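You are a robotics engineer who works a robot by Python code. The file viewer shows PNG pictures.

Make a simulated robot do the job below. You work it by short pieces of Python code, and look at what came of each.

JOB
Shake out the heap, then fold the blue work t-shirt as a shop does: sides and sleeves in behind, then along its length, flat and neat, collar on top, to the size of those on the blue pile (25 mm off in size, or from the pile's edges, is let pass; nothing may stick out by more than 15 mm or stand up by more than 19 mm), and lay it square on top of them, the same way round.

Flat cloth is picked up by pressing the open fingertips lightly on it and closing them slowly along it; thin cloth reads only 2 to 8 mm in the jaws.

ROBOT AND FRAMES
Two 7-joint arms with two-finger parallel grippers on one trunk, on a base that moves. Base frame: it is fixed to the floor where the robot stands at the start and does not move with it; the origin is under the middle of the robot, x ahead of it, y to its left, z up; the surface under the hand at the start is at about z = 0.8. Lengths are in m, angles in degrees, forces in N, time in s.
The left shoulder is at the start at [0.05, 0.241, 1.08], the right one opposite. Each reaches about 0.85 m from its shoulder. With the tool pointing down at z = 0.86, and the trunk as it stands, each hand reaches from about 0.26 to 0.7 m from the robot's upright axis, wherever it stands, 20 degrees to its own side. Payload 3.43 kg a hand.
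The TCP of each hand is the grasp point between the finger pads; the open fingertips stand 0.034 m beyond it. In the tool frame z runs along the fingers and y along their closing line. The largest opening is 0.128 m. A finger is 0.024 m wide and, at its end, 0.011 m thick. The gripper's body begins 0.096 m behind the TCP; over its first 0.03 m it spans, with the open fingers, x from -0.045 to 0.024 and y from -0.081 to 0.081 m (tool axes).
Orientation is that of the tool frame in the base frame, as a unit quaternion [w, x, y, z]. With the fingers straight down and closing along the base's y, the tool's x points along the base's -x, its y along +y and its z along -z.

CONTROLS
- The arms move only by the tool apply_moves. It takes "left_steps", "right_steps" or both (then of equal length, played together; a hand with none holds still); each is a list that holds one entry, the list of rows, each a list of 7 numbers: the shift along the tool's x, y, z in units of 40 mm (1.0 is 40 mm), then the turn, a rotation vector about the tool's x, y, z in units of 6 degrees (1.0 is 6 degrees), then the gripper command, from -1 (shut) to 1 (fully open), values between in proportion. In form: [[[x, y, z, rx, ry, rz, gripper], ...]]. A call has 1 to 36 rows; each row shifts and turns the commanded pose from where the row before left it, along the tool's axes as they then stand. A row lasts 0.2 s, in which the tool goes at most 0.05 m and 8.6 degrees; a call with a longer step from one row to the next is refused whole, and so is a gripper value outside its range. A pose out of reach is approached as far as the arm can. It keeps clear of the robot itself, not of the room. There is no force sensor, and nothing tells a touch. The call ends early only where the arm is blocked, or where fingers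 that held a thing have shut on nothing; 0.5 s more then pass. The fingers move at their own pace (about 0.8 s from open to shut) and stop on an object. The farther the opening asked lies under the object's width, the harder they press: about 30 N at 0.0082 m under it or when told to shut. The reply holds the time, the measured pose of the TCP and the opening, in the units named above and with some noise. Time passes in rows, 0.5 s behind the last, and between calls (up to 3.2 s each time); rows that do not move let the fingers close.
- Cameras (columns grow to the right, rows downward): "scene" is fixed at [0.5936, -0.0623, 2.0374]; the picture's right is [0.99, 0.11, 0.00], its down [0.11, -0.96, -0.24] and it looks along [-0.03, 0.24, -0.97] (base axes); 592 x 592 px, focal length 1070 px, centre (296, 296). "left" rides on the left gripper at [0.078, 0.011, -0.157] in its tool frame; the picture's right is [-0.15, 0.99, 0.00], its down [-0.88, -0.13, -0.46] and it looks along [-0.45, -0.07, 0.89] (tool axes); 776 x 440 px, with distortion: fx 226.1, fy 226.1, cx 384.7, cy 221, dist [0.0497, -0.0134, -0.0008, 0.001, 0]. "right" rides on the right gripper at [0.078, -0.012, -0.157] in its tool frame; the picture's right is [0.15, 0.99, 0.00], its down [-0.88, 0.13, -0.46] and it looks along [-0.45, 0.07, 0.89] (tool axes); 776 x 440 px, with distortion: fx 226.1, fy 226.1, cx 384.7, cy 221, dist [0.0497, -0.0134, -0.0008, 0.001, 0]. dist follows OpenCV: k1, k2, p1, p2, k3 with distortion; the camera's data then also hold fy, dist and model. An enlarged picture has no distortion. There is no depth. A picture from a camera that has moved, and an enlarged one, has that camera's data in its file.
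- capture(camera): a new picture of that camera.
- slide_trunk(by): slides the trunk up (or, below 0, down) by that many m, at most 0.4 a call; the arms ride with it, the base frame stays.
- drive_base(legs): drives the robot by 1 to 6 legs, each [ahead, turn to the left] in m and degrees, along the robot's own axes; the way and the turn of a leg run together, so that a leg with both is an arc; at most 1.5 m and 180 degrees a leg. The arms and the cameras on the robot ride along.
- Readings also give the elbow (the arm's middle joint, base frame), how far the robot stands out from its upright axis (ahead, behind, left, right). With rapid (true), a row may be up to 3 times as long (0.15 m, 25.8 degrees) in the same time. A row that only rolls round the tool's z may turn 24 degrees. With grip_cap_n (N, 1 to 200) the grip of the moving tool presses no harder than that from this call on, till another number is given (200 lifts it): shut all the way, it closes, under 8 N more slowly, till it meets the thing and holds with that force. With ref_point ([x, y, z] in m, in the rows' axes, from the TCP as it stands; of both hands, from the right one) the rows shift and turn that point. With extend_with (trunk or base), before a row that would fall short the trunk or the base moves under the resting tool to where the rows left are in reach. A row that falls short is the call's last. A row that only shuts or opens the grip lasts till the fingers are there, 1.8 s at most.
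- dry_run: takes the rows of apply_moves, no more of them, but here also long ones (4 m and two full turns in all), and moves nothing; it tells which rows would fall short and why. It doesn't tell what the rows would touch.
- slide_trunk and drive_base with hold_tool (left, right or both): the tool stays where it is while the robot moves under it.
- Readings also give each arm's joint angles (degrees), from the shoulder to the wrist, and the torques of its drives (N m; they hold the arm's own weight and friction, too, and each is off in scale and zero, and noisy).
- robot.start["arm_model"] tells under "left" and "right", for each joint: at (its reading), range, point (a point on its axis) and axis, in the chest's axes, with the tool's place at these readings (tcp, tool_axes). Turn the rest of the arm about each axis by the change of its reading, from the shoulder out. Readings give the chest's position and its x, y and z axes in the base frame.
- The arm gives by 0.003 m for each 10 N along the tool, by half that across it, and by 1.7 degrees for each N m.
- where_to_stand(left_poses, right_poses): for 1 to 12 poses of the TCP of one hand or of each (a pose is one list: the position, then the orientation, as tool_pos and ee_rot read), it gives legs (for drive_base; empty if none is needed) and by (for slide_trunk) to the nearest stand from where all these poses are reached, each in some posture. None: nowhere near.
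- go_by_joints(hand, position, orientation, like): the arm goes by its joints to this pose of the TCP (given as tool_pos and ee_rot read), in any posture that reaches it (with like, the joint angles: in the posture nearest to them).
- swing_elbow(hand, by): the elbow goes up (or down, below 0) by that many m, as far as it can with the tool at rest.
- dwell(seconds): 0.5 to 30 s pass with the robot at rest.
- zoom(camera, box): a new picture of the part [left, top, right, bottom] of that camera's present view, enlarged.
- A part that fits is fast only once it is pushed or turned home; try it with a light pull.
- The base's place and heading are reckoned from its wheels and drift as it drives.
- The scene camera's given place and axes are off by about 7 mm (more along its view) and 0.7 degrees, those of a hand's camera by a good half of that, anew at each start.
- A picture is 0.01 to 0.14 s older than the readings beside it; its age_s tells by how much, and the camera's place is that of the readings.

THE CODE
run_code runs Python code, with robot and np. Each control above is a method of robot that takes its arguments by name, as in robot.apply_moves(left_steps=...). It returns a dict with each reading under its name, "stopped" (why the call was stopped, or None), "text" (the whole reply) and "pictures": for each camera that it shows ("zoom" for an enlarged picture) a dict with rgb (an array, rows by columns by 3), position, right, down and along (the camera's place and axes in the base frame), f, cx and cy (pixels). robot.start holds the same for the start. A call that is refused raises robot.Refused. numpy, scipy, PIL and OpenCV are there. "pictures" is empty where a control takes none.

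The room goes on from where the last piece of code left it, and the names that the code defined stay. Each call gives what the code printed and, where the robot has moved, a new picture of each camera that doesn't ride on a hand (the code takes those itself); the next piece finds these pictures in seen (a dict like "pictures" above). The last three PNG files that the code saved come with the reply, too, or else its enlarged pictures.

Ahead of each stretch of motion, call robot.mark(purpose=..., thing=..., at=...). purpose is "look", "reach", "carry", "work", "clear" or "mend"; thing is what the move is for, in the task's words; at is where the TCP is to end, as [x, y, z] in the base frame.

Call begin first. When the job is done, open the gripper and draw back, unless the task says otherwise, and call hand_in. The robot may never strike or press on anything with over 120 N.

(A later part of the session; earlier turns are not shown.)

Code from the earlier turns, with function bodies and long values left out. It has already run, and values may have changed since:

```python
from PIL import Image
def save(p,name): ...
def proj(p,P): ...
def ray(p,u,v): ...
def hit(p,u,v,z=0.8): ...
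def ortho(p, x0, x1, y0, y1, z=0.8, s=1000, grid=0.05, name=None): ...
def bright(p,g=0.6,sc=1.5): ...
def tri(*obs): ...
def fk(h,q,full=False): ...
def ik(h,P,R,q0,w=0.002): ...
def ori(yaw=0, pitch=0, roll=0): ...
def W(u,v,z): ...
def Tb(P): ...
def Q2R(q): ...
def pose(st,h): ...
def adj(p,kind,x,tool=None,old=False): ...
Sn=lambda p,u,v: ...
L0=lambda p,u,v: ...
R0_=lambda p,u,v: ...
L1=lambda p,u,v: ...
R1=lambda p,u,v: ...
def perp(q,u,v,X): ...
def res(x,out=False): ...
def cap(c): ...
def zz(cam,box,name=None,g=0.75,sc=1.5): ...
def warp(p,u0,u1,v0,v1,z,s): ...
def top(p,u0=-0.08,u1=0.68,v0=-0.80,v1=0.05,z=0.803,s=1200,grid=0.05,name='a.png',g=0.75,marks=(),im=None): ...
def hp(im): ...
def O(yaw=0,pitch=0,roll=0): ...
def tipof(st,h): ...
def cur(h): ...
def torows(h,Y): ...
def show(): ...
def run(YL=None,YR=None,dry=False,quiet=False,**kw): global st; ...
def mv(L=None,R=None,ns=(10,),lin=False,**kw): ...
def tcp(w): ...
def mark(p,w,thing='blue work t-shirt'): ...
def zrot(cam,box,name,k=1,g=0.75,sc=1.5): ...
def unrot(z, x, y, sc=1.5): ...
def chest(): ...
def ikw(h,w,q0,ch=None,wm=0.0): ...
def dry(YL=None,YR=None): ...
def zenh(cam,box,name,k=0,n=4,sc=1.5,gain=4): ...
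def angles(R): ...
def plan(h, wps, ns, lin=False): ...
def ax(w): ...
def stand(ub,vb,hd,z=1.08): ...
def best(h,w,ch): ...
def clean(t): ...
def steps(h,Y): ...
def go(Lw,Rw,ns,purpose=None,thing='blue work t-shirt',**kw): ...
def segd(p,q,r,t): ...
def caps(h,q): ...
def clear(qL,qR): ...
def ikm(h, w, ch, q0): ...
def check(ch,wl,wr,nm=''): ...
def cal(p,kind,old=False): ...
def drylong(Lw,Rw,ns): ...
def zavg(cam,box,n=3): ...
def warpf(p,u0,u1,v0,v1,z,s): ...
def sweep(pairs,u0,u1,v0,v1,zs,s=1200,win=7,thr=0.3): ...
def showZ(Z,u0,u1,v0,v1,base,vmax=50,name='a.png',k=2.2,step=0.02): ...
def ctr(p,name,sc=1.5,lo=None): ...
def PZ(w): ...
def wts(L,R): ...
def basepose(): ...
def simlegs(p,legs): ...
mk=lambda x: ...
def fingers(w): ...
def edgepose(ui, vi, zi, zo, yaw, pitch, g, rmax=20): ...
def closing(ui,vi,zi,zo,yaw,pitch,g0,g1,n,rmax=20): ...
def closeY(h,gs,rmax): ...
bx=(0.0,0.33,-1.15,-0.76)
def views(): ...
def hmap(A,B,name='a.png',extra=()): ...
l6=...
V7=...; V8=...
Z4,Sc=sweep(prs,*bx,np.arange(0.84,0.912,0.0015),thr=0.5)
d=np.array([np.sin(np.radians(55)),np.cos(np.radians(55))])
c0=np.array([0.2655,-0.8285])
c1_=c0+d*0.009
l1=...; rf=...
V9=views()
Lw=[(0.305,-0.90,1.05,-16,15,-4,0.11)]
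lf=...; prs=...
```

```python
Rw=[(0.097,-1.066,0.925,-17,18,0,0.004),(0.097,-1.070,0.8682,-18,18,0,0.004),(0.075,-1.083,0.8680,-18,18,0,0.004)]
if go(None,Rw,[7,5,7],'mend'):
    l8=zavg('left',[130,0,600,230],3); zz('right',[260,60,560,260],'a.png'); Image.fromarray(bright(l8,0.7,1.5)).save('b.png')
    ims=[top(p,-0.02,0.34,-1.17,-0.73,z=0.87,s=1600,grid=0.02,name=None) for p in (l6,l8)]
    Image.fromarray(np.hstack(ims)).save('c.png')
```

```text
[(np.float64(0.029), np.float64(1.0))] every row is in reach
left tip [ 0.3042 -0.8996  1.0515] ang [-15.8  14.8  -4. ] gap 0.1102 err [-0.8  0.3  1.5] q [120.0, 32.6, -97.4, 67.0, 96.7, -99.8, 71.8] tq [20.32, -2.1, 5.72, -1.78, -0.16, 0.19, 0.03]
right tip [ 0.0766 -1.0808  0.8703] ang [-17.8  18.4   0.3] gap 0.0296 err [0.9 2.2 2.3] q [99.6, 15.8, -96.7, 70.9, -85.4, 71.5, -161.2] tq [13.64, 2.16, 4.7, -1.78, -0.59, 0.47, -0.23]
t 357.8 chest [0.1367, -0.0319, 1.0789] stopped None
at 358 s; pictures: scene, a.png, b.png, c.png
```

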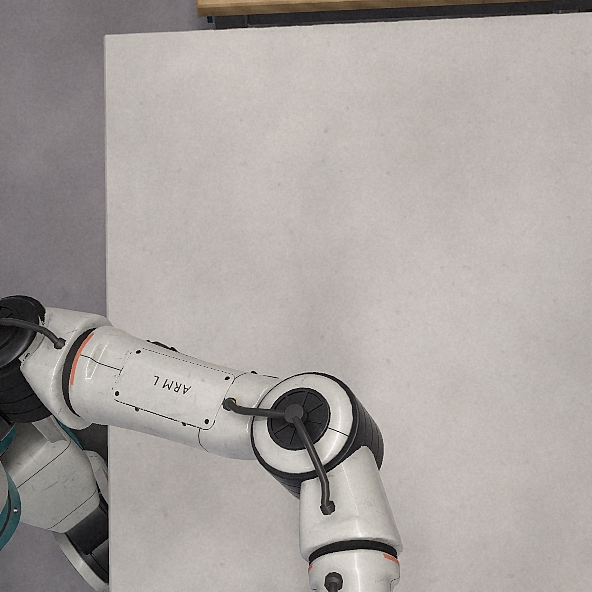

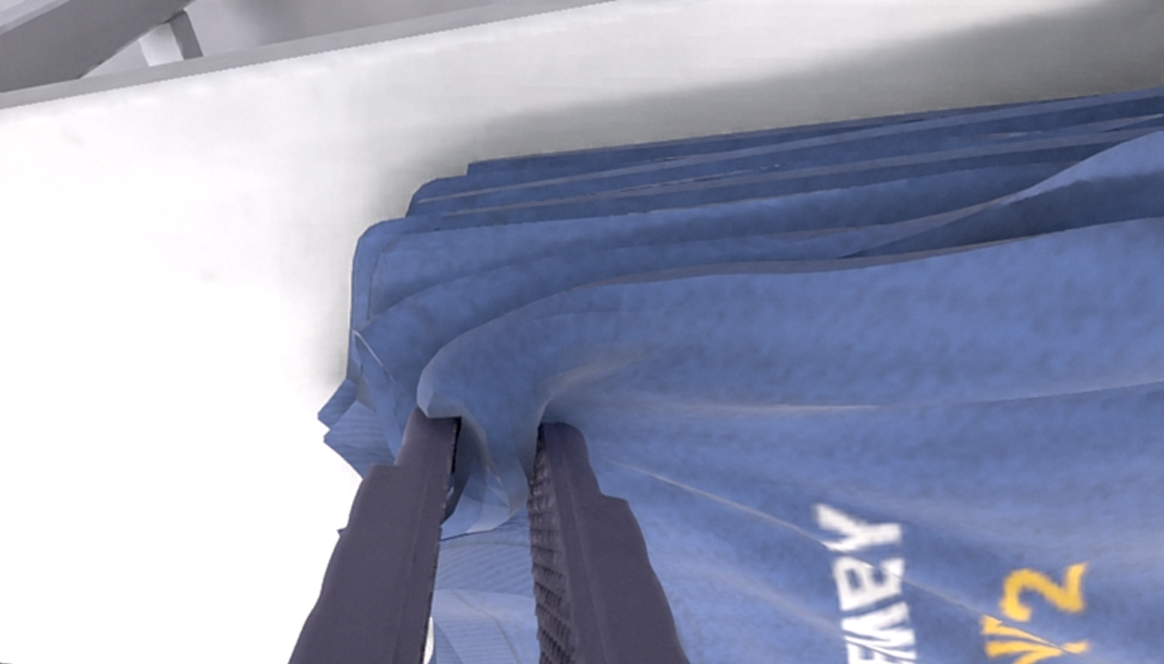

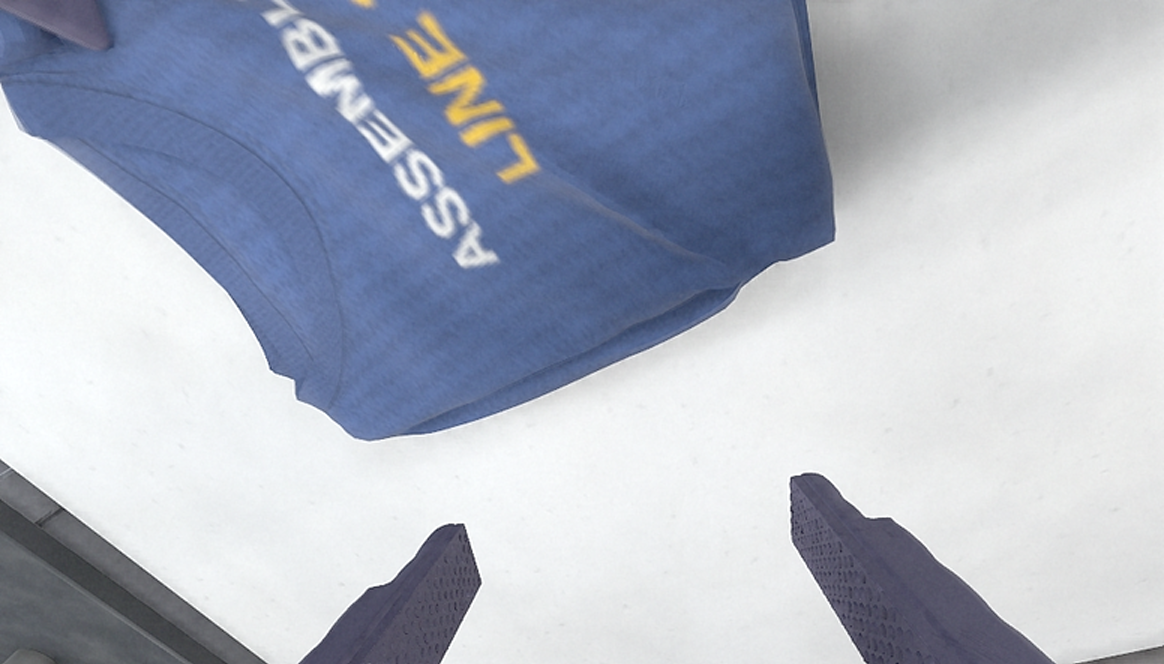

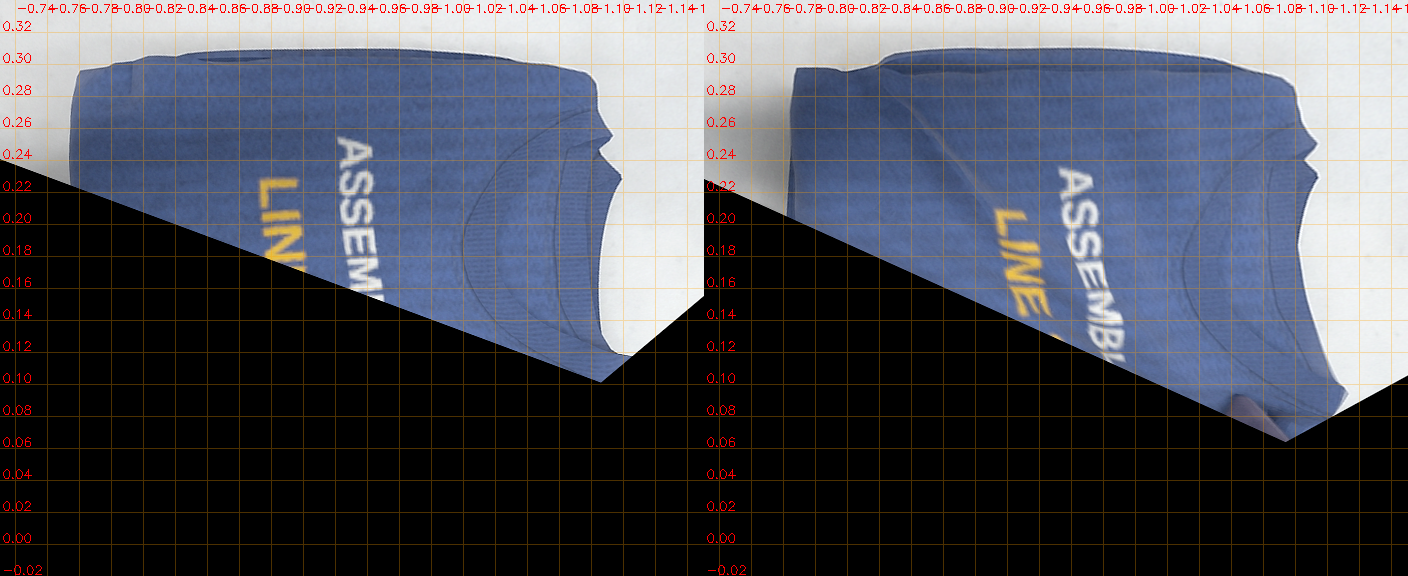

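```python
r=robot.capture(camera='right'); print(r.get('right_finger_gap'), r.get('t')); save(cal(r['pictures']['right'],'right'),'b.png')
zz('right',[325,130,465,240],'a.png',g=0.7); zz('left',[150,0,290,110],'c.png',g=0.65)
```

```text
None None
at 360 s; pictures: b.png, a.png, c.png
```

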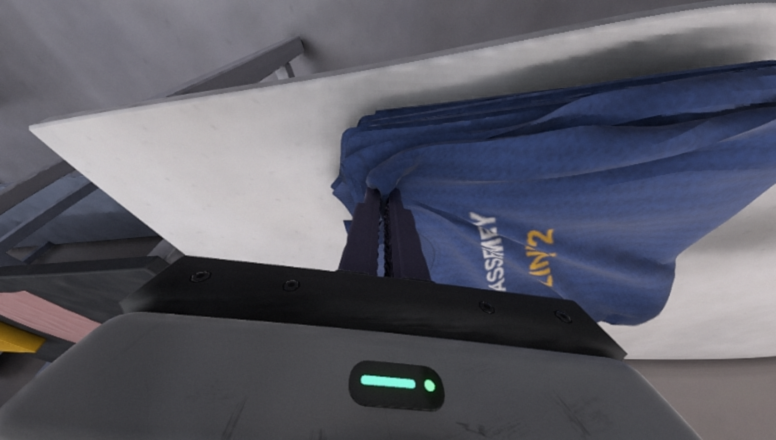

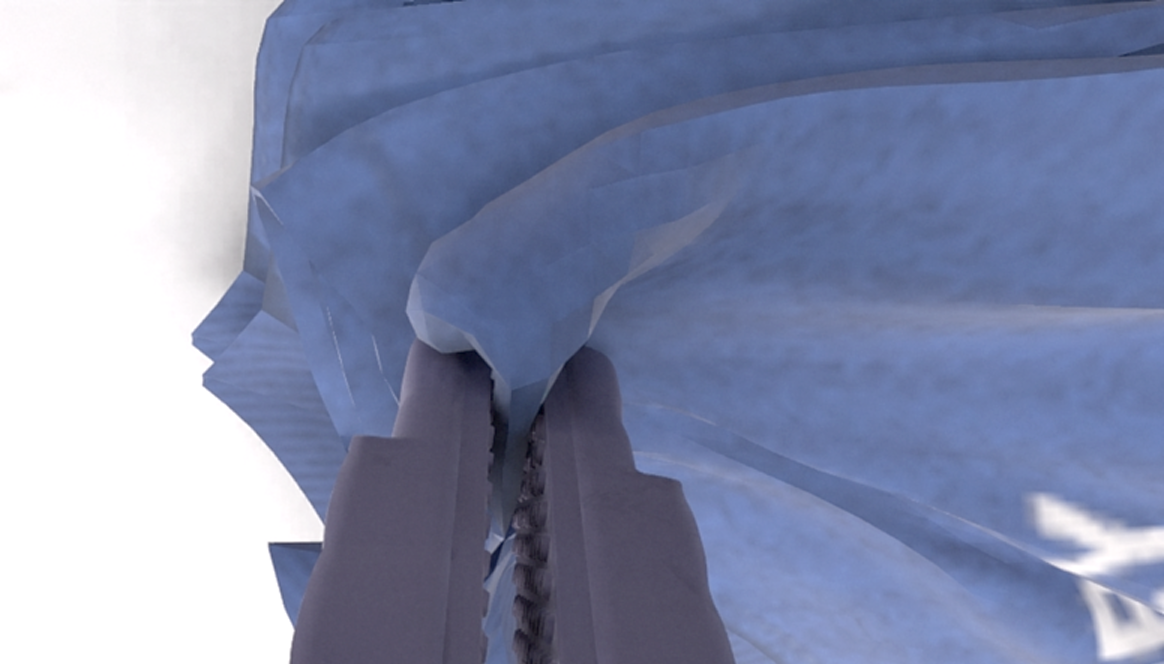

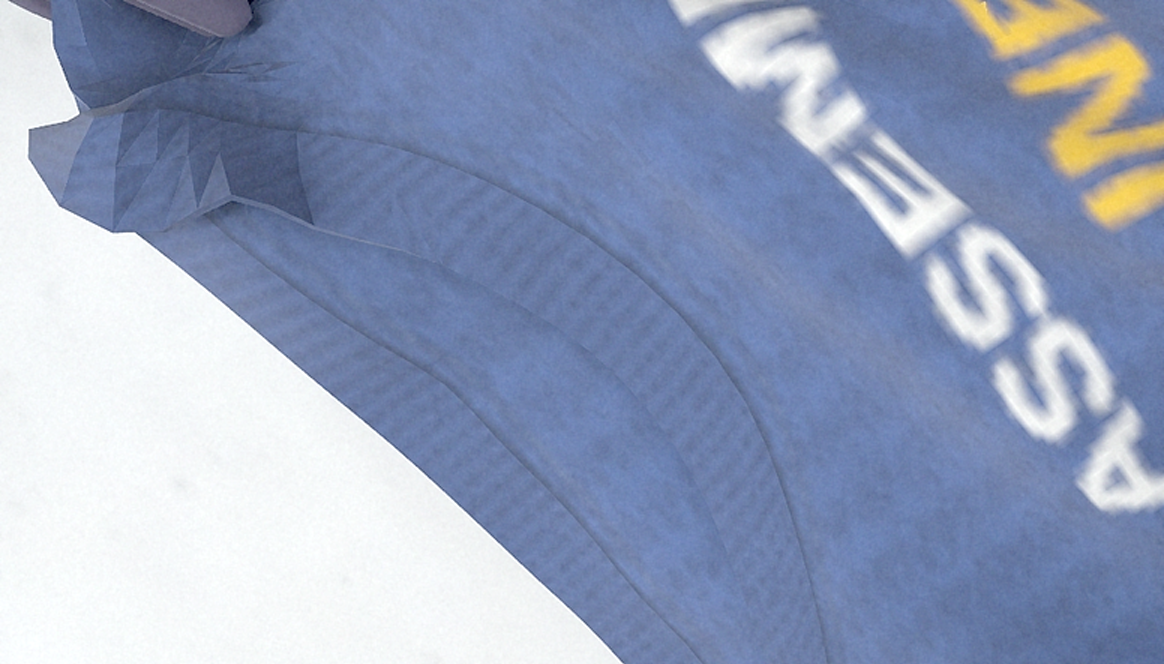

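```python
Rw=[(0.080,-1.076,0.8690,-18,18,-1,0.060),None]
if go(None,Rw,[12,5],'mend'):
    l8=zavg('left',[130,0,600,230],3); zz('right',[260,60,620,290],'a.png'); Image.fromarray(bright(l8,0.7,1.5)).save('b.png')
    ims=[top(p,-0.02,0.34,-1.17,-0.73,z=0.87,s=1600,grid=0.02,name=None) for p in (l6,l8)]
    Image.fromarray(np.hstack(ims)).save('c.png')
```

```text
[(np.float64(0.001), np.float64(0.1))] every row is in reach
left tip [ 0.304  -0.9001  1.0515] ang [-16.   14.9  -4.1] gap 0.1102 err [-0.9 -0.2  1.5] q [120.0, 32.6, -97.4, 67.0, 96.7, -99.8, 71.8] tq [20.35, -2.04, 5.87, -1.98, -0.18, 0.17, 0.03]
right tip [ 0.0797 -1.0777  0.8707] ang [-17.8  18.4  -0.8] gap 0.0592 err [-0.3 -1.8  1.7] q [99.9, 14.8, -97.1, 71.1, -86.4, 71.9, -160.0] tq [14.05, -1.2, 5.7, 0.13, 0.48, -0.22, -0.19]
t 363.1 chest [0.1367, -0.0324, 1.0789] stopped None
at 363 s; pictures: scene, a.png, b.png, c.png
```

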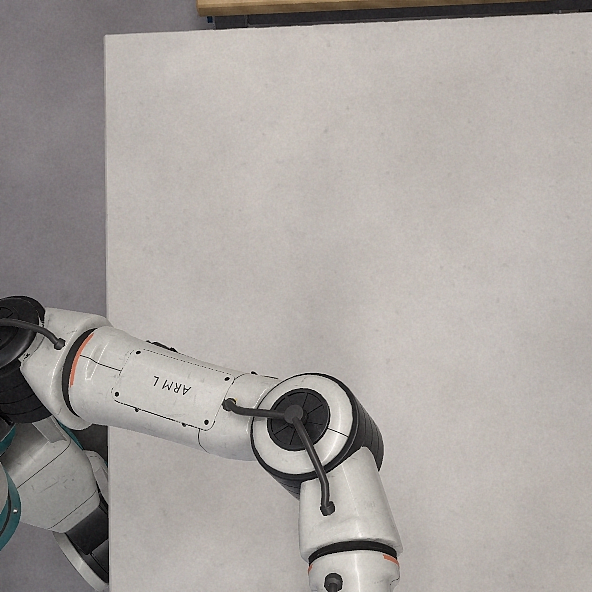

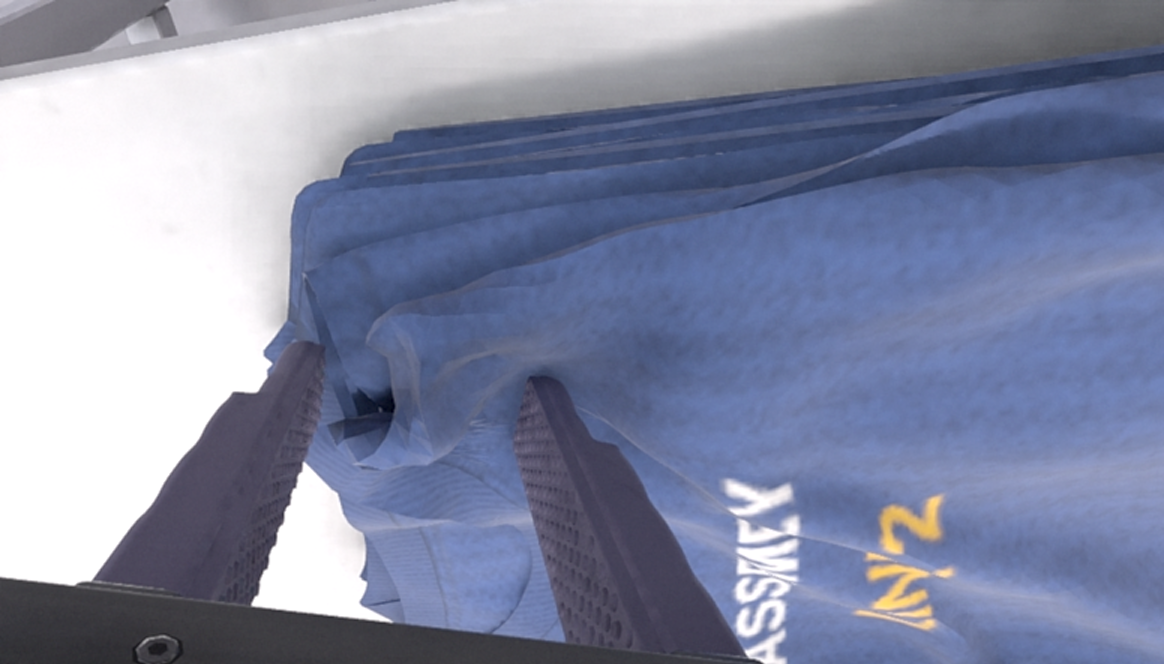

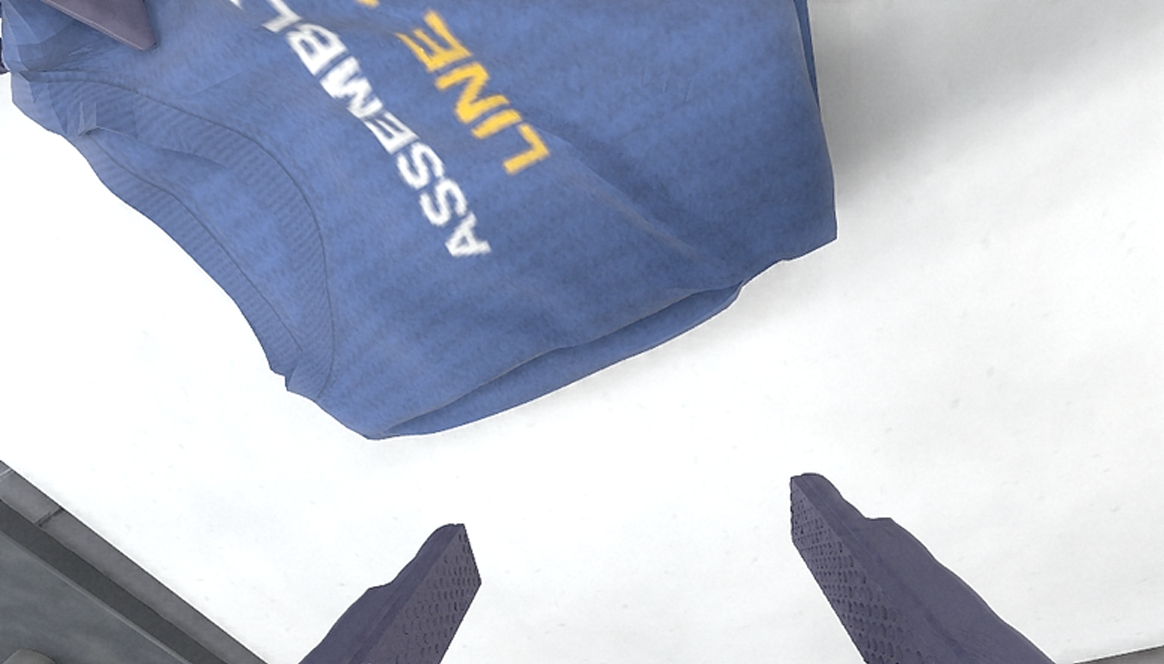

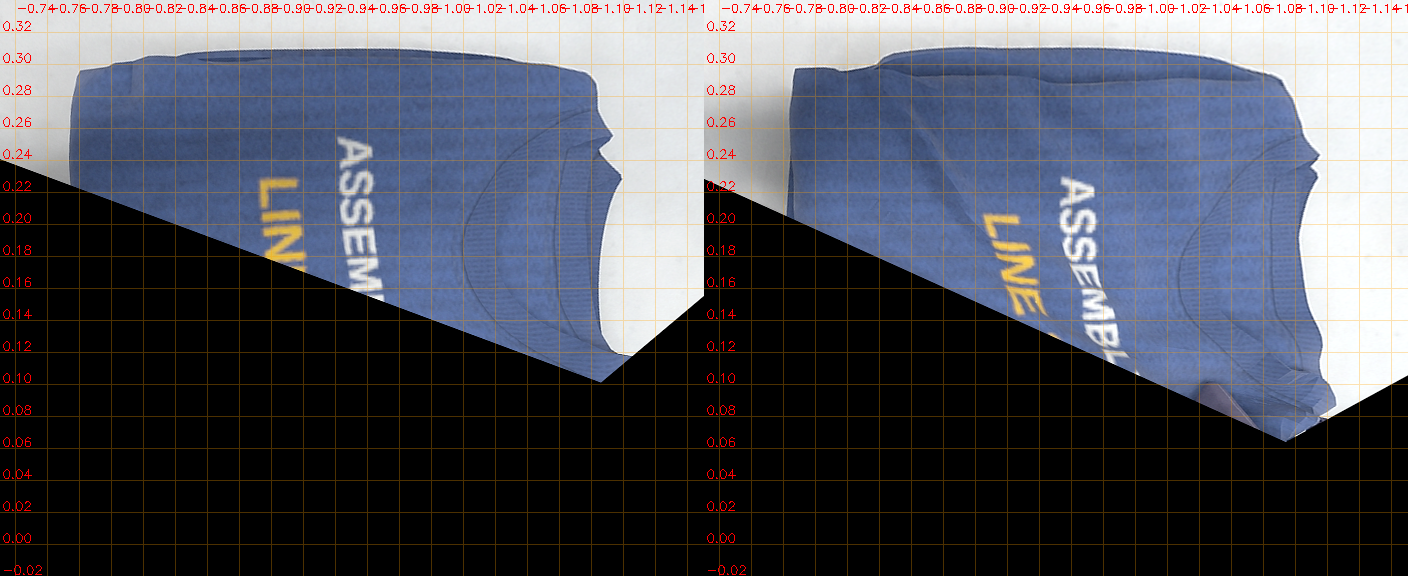

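```python
Rw=[(0.081,-1.074,0.92,-18,18,0,0.06),(0.105,-1.02,1.0,-15,18,0,0.03)]
if go(None,Rw,[4,5],'mend'):
    V11=views(); ra=zavg('right',[230,0,470,200],3); r9=zavg('right',[230,0,690,260],3); Image.fromarray(bright(r9,0.75,1.5)).save('a.png')
    zz('right',[270,30,410,170],'b.png')
    ims=[top(p,-0.02,0.34,-1.17,-0.73,z=0.875,s=1600,grid=0.02,name=None) for p in (zavg('left',[130,0,600,230],2),r9)]
    Image.fromarray(np.hstack(ims)).save('c.png')
```

```text
[(np.float64(0.027), np.float64(0.8))] every row is in reach
left tip [ 0.3043 -0.9002  1.0512] ang [-15.9  14.9  -4. ] gap 0.1102 err [-0.6 -0.3  1.2] q [120.0, 32.6, -97.4, 67.0, 96.7, -99.8, 71.8] tq [19.93, -1.45, 5.82, -1.96, -0.2, 0.23, 0.02]
right tip [ 0.1047 -1.0191  1.    ] ang [-15.   18.   -0.1] gap 0.0296 err [-0.4  0.9 -0. ] q [111.7, 6.2, -90.9, 62.9, -77.1, 83.9, -161.4] tq [16.28, 1.61, 6.23, -1.56, -0.09, -0.17, -0.09]
t 365.3 chest [0.137, -0.0325, 1.079] stopped None
at 365 s; pictures: scene, a.png, b.png, c.png
```

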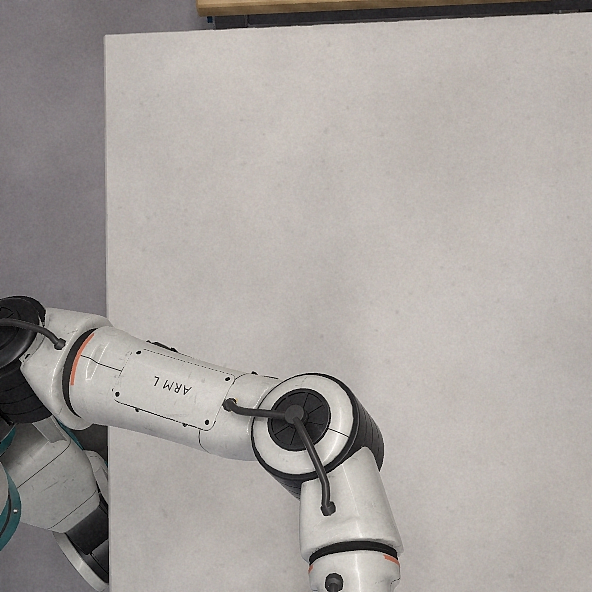

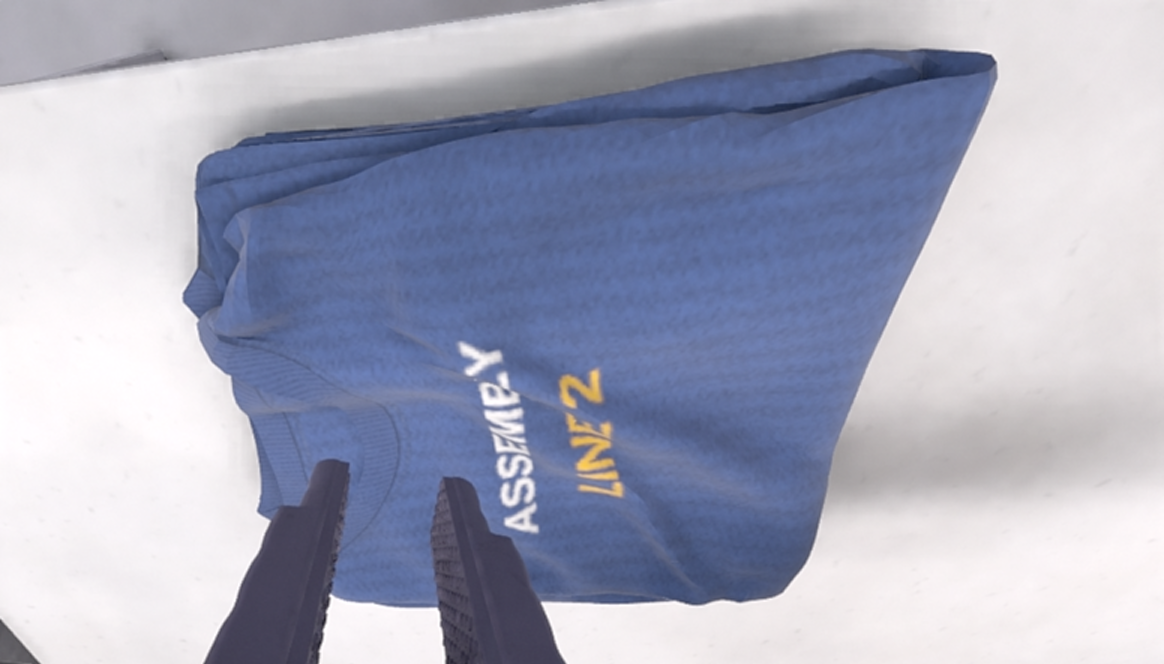

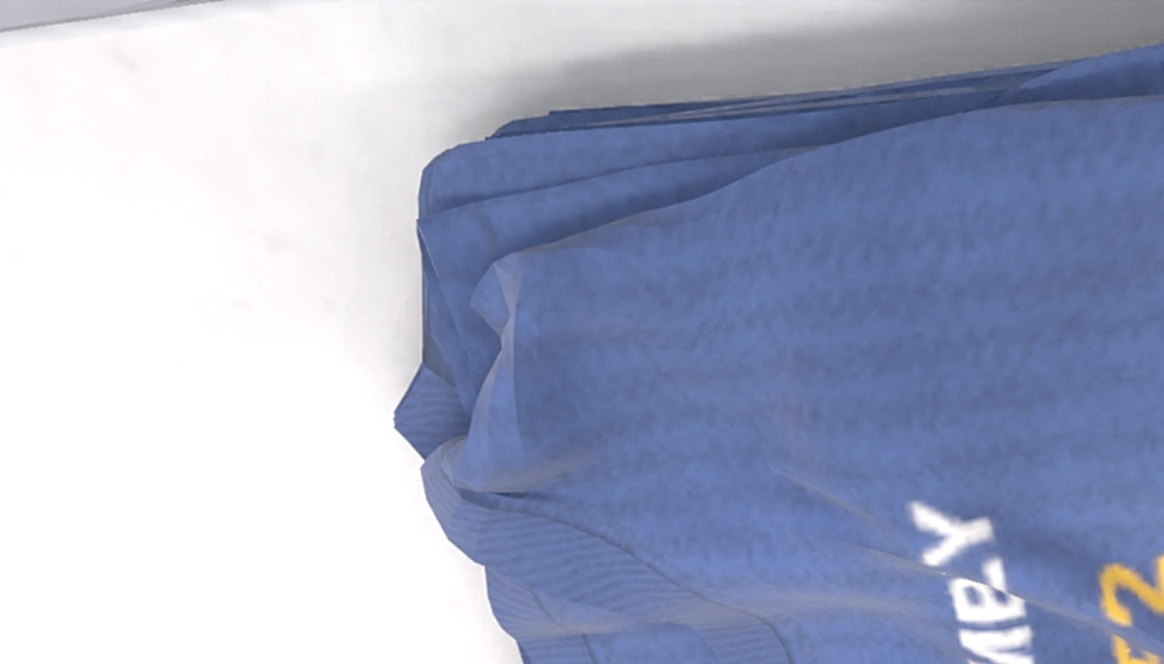

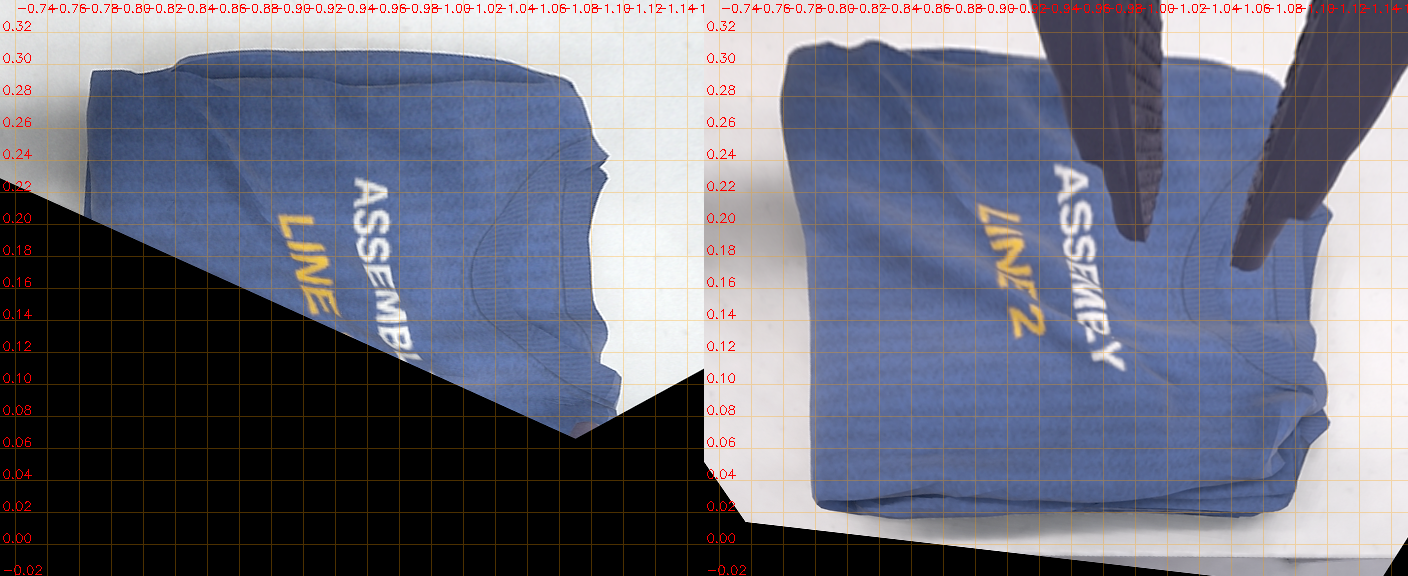

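```python
Lw=[(0.268,-1.0,0.925,-10,14,-1,0.11),(0.268,-1.003,0.8692,-10,14,-1,0.11),(0.284,-1.013,0.8692,-10,14,-1,0.11)]
if go(Lw,None,[6,5,7],'mend',grip_cap_n=200):
    r10=zavg('right',[230,0,690,260],3); Image.fromarray(bright(r10,0.75,1.5)).save('a.png'); zz('left',[170,40,640,300],'b.png',g=0.65)
    ims=[top(p,-0.02,0.34,-1.17,-0.73,z=0.875,s=1600,grid=0.02,name=None) for p in (r9,r10)]
    Image.fromarray(np.hstack(ims)).save('c.png')
```

```text
[(np.float64(0.038), np.float64(1.6))] every row is in reach
left tip [ 0.2823 -1.012   0.8716] ang [-10.1  13.8  -0.8] gap 0.1102 err [-1.7  0.6  2.4] q [100.3, 10.6, -103.6, 42.3, 92.3, -85.4, 75.5] tq [22.61, -0.38, 3.77, -2.43, -0.48, 0.55, -0.03]
right tip [ 0.1042 -1.0191  1.0002] ang [-15.   18.   -0.1] gap 0.0296 err [-0.9  0.9  0.2] q [111.7, 6.3, -90.9, 63.0, -77.1, 83.9, -161.4] tq [15.48, 1.25, 5.86, -2.01, -0.12, -0.25, -0.15]
t 369.1 chest [0.1366, -0.0322, 1.0792] stopped None
at 369 s; pictures: scene, a.png, b.png, c.png
```

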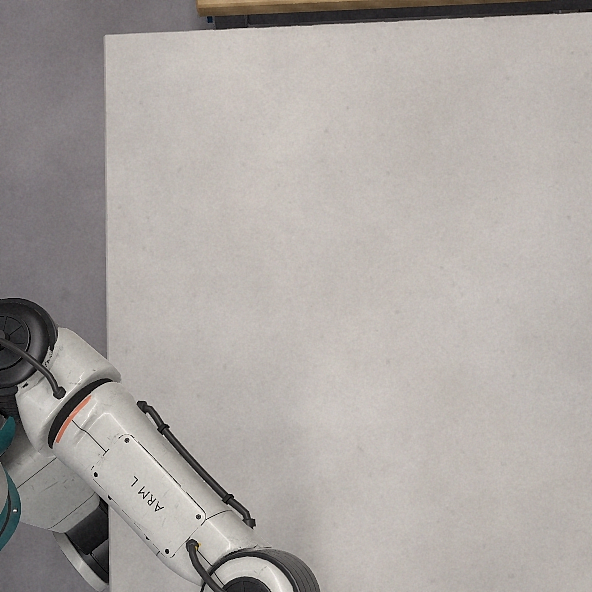

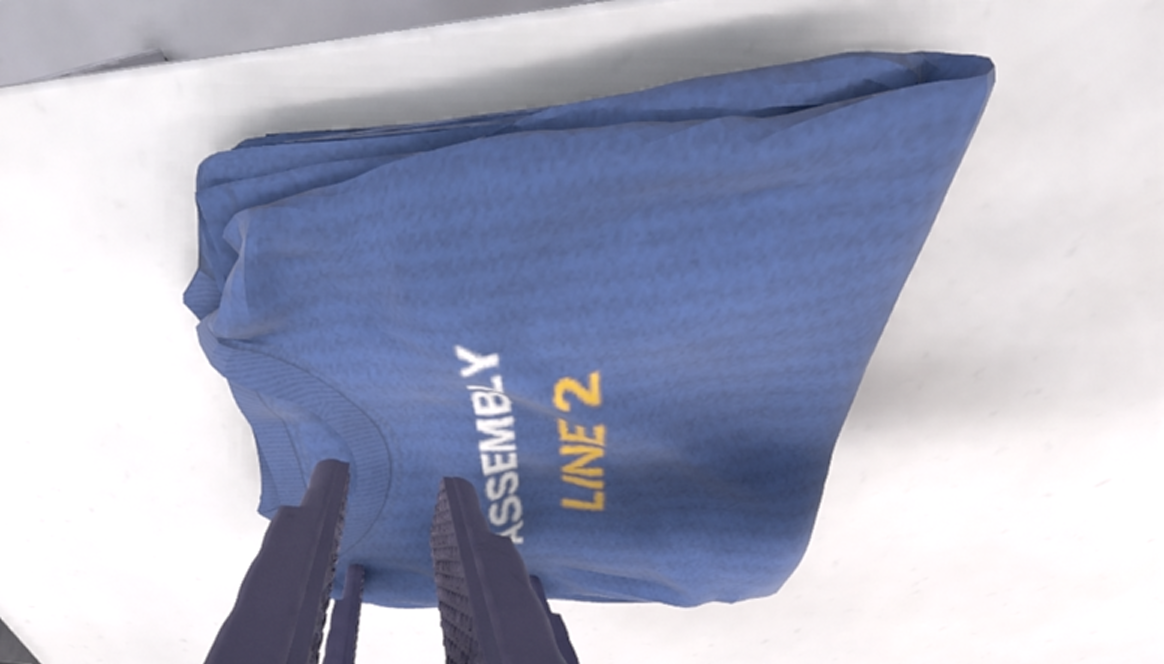

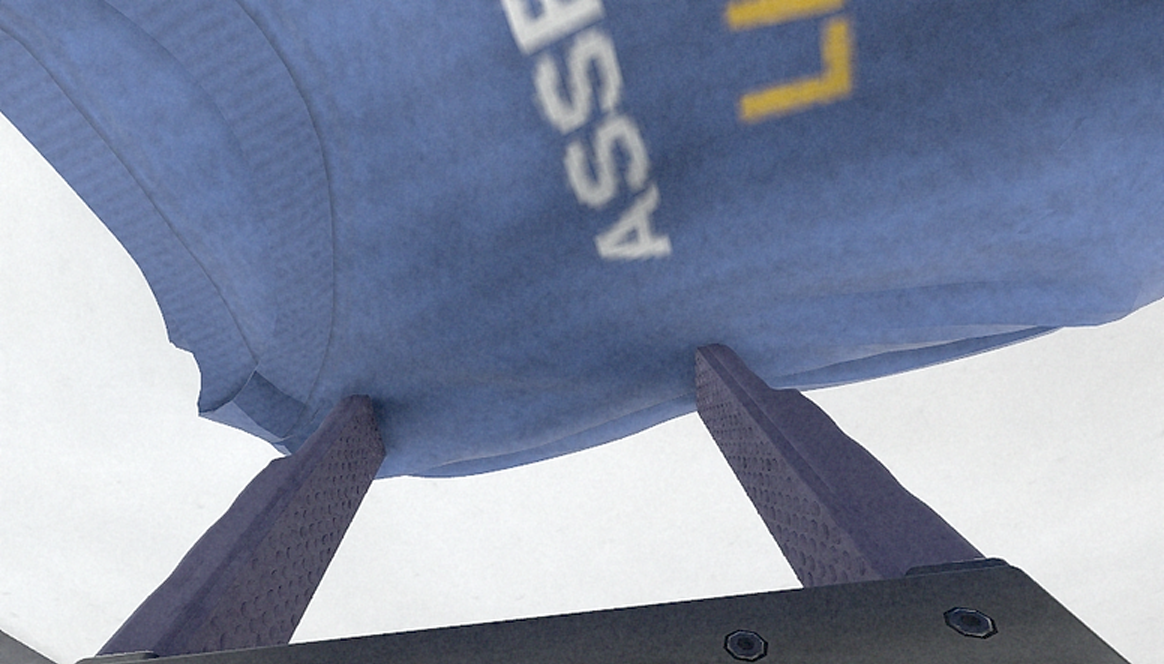

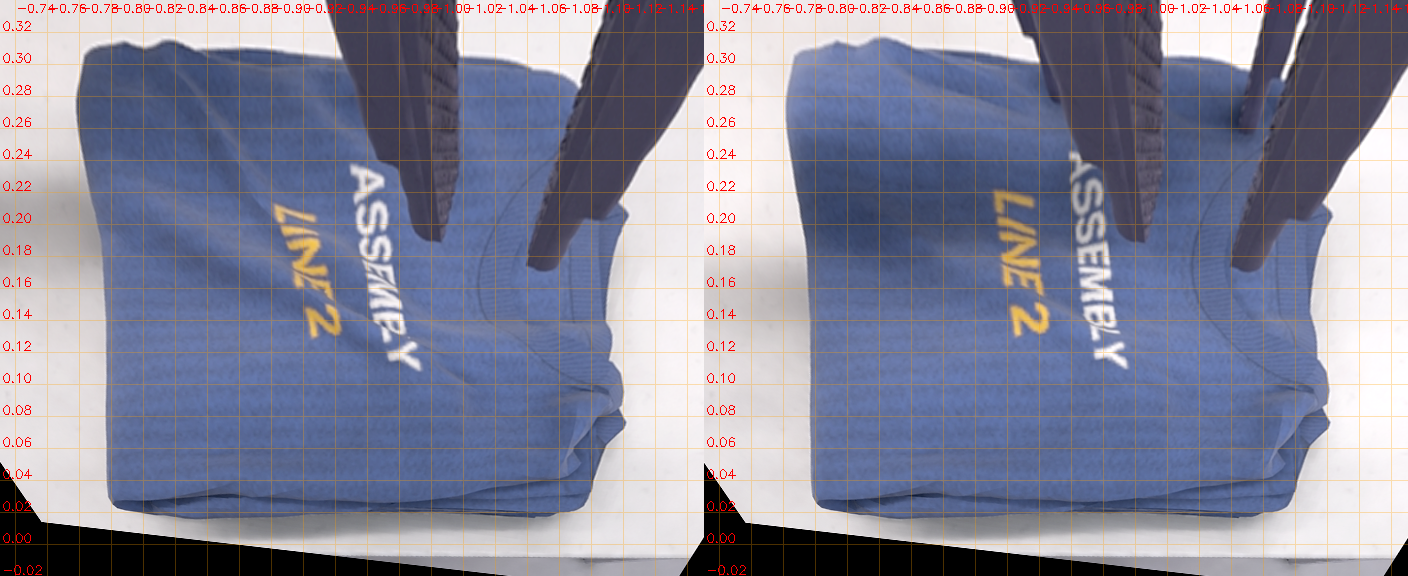

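```python
rprev=zavg('right',[270,30,410,170],3)
Lw=[(0.289,-1.013,0.8692,-10,14,-1,0.11),None]
ok=False
for w in ((0.09,-1.135,0.935,-27,24,8,0.05),(0.09,-1.13,0.935,-27,24,0,0.05)):
    ok=go(Lw,[(0.097,-1.08,0.975,-21,21,w[5]/2,0.04),w],[3,4],'mend')
    if ok: break
if ok:
    rn=zavg('right',[320,70,500,230],3); Image.fromarray(bright(rn,0.7,1.5)).save('a.png'); print(Tb(rn['position']))
    bb=(0.01,0.17,-1.15,-1.0); Zs,Sc=sweep([(rprev,rn)],*bb,np.arange(0.835,0.915,0.001),s=2400,thr=0.35); showZ(Zs,*bb,0.847,vmax=55,name='b.png',step=0.01)
```

```text
[(np.float64(0.002), np.float64(0.0)), (np.float64(0.028), np.float64(3.3))] every row is in reach
left tip [ 0.2868 -1.013   0.8717] ang [-10.1  13.8  -0.8] gap 0.1102 err [-2.  -0.4  2.5] q [100.0, 10.3, -103.5, 40.8, 92.2, -85.3, 74.4] tq [23.15, 0.12, 3.58, -1.97, -0.42, 0.33, 0.05]
right tip [ 0.0896 -1.1345  0.9349] ang [-26.9  24.1   8.1] gap 0.0507 err [-0.5  0.4 -0.2] q [101.5, 16.9, -91.6, 59.5, -80.4, 71.8, -162.9] tq [17.77, -0.38, 6.5, -1.03, -0.01, -0.27, -0.12]
t 371.4 chest [0.1366, -0.0323, 1.0792] stopped None
[-0.05209356 -1.09610488  1.07275496]
at 371 s; pictures: scene, a.png, b.png
```

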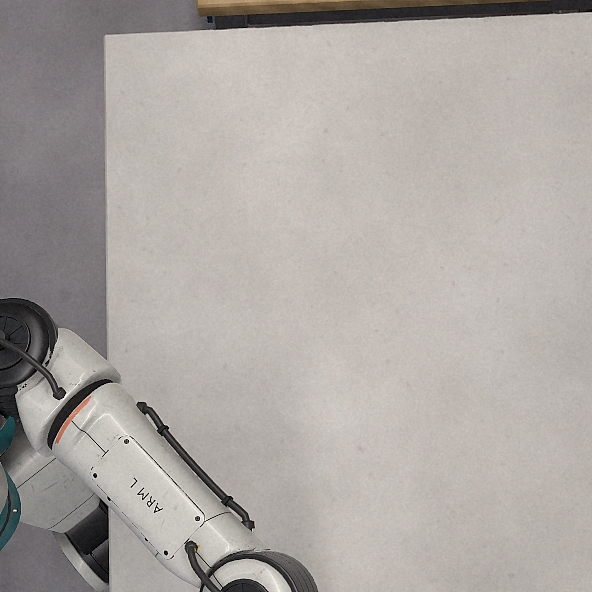

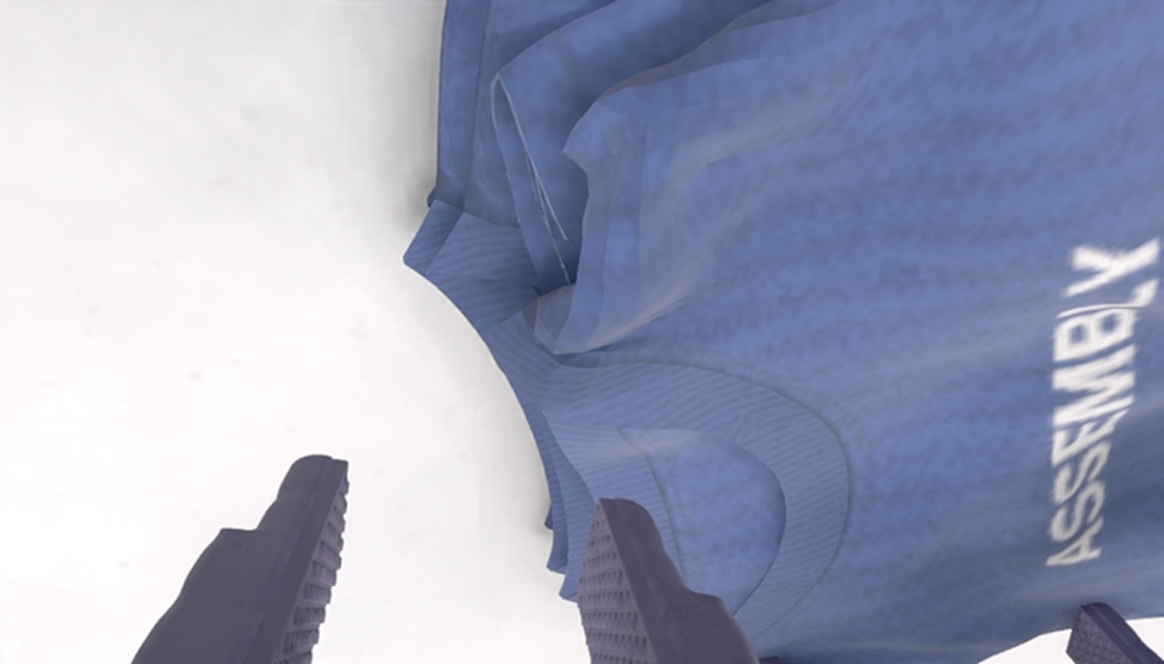

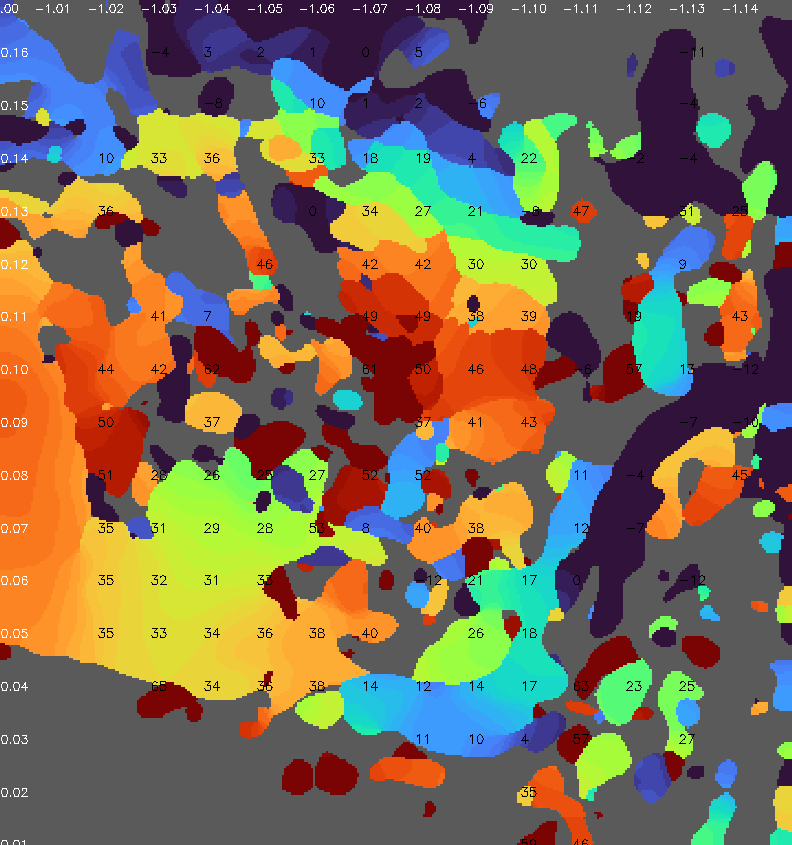

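```python
Rw=[(0.078,-1.0,0.94,-12,17,2,0.11),(0.074,-0.94,0.91,-5,13,0,0.11),(0.074,-0.937,0.8692,-4,13,0,0.11),(0.074,-0.917,0.8692,-4,13,0,0.11)]
if go(None,Rw,[5,4,4,7],'mend',grip_cap_n=200):
    zz('right',[120,60,660,300],'a.png'); zz('left',[100,0,640,300],'b.png',g=0.65)
```

```text
[(np.float64(0.035), np.float64(4.7))] every row is in reach
left tip [ 0.2871 -1.0128  0.8717] ang [-10.1  13.8  -0.8] gap 0.1102 err [-1.8 -0.2  2.5] q [100.0, 10.3, -103.5, 40.8, 92.2, -85.2, 74.4] tq [23.1, 0.18, 3.38, -1.93, -0.42, 0.26, 0.04]
right tip [ 0.0741 -0.9188  0.8712] ang [-4.1 13.1 -0. ] gap 0.1095 err [ 0.4 -1.7  2. ] q [102.9, 8.0, -96.0, 86.8, -83.1, 75.1, -151.7] tq [12.79, -1.1, 6.11, -0.09, 0.64, -0.3, -0.11]
t 375.6 chest [0.1364, -0.0323, 1.0801] stopped None
at 376 s; pictures: scene, a.png, b.png
```

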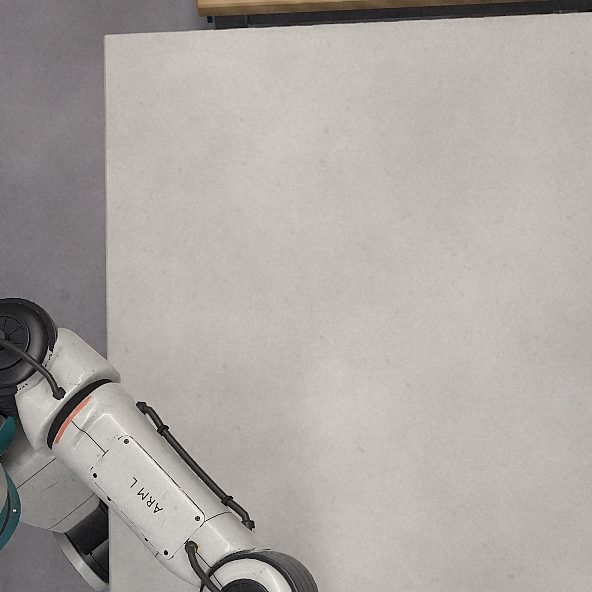

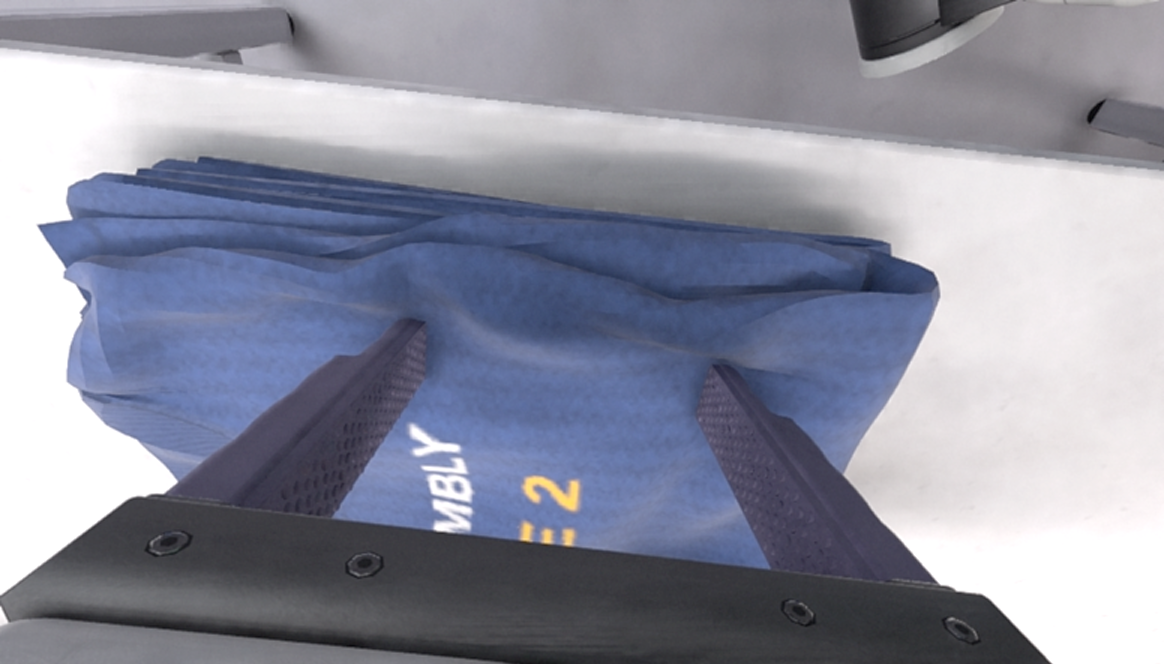

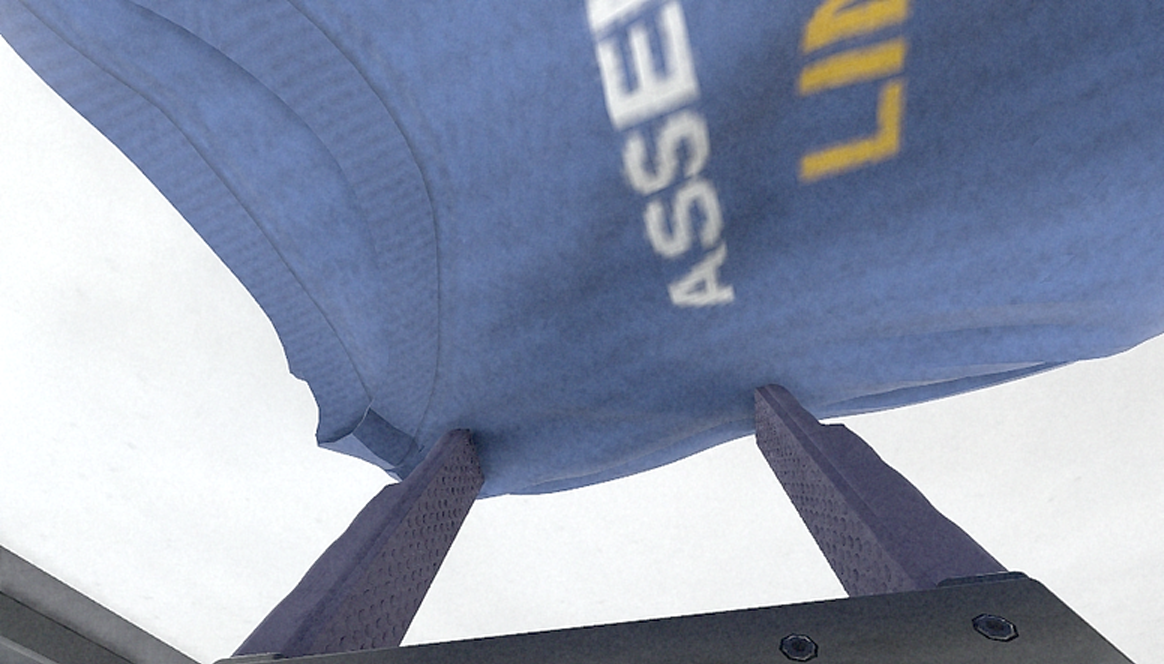

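```python
Rw=[(0.074,-0.92,0.915,-5,14,0,0.11),(0.095,-1.01,0.985,-14,18,0,0.05)]
if go(None,Rw,[3,4],'mend'):
    rprev=zavg('right',[250,30,410,180],3); r10=zavg('right',[230,0,690,260],3)
    if go(None,[(0.09,-1.10,0.94,-22,22,3,0.004)],[5],'mend'):
        rn=zavg('right',[300,70,480,230],3); Image.fromarray(bright(rn,0.7,1.5)).save('a.png')
        Zs,Sc=sweep([(rprev,rn)],*bb,np.arange(0.835,0.915,0.001),s=2400,thr=0.35); showZ(Zs,*bb,0.847,vmax=55,name='b.png',step=0.01)
        top(r10,-0.02,0.34,-1.17,-0.73,z=0.875,s=2200,grid=0.02,name='c.png')
```

```text
[(np.float64(0.038), np.float64(3.3))] every row is in reach
left tip [ 0.2874 -1.0127  0.8717] ang [-10.1  13.8  -0.8] gap 0.1102 err [-1.5 -0.1  2.5] q [100.0, 10.3, -103.5, 40.8, 92.2, -85.3, 74.4] tq [22.93, 0.12, 3.37, -2.16, -0.42, 0.23, 0.0]
right tip [ 0.0943 -1.0092  0.9854] ang [-13.7  18.    0.2] gap 0.0507 err [-0.8  0.5  0.4] q [109.8, 9.2, -89.8, 69.3, -78.8, 83.0, -159.1] tq [15.73, 1.61, 6.07, -1.52, -0.21, -0.32, -0.1]
t 378.2 chest [0.1366, -0.0323, 1.0801] stopped None
[(np.float64(0.025), np.float64(2.4))] every row is in reach
left tip [ 0.2874 -1.0127  0.8717] ang [-10.1  13.8  -0.8] gap 0.1102 err [-1.5 -0.1  2.5] q [100.0, 10.3, -103.5, 40.8, 92.2, -85.2, 74.4] tq [22.96, -0.17, 3.46, -2.13, -0.4, 0.2, -0.03]
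right tip [ 0.0899 -1.0999  0.9394] ang [-21.7  21.8   3.2] gap 0.0048 err [-0.  -0.1 -0.6] q [103.8, 14.9, -92.9, 64.1, -81.5, 74.6, -162.5] tq [17.45, 0.63, 6.41, -0.96, -0.17, -0.37, -0.09]
t 379.5 chest [0.1367, -0.0323, 1.0802] stopped None
at 380 s; pictures: scene, a.png, b.png, c.png
```

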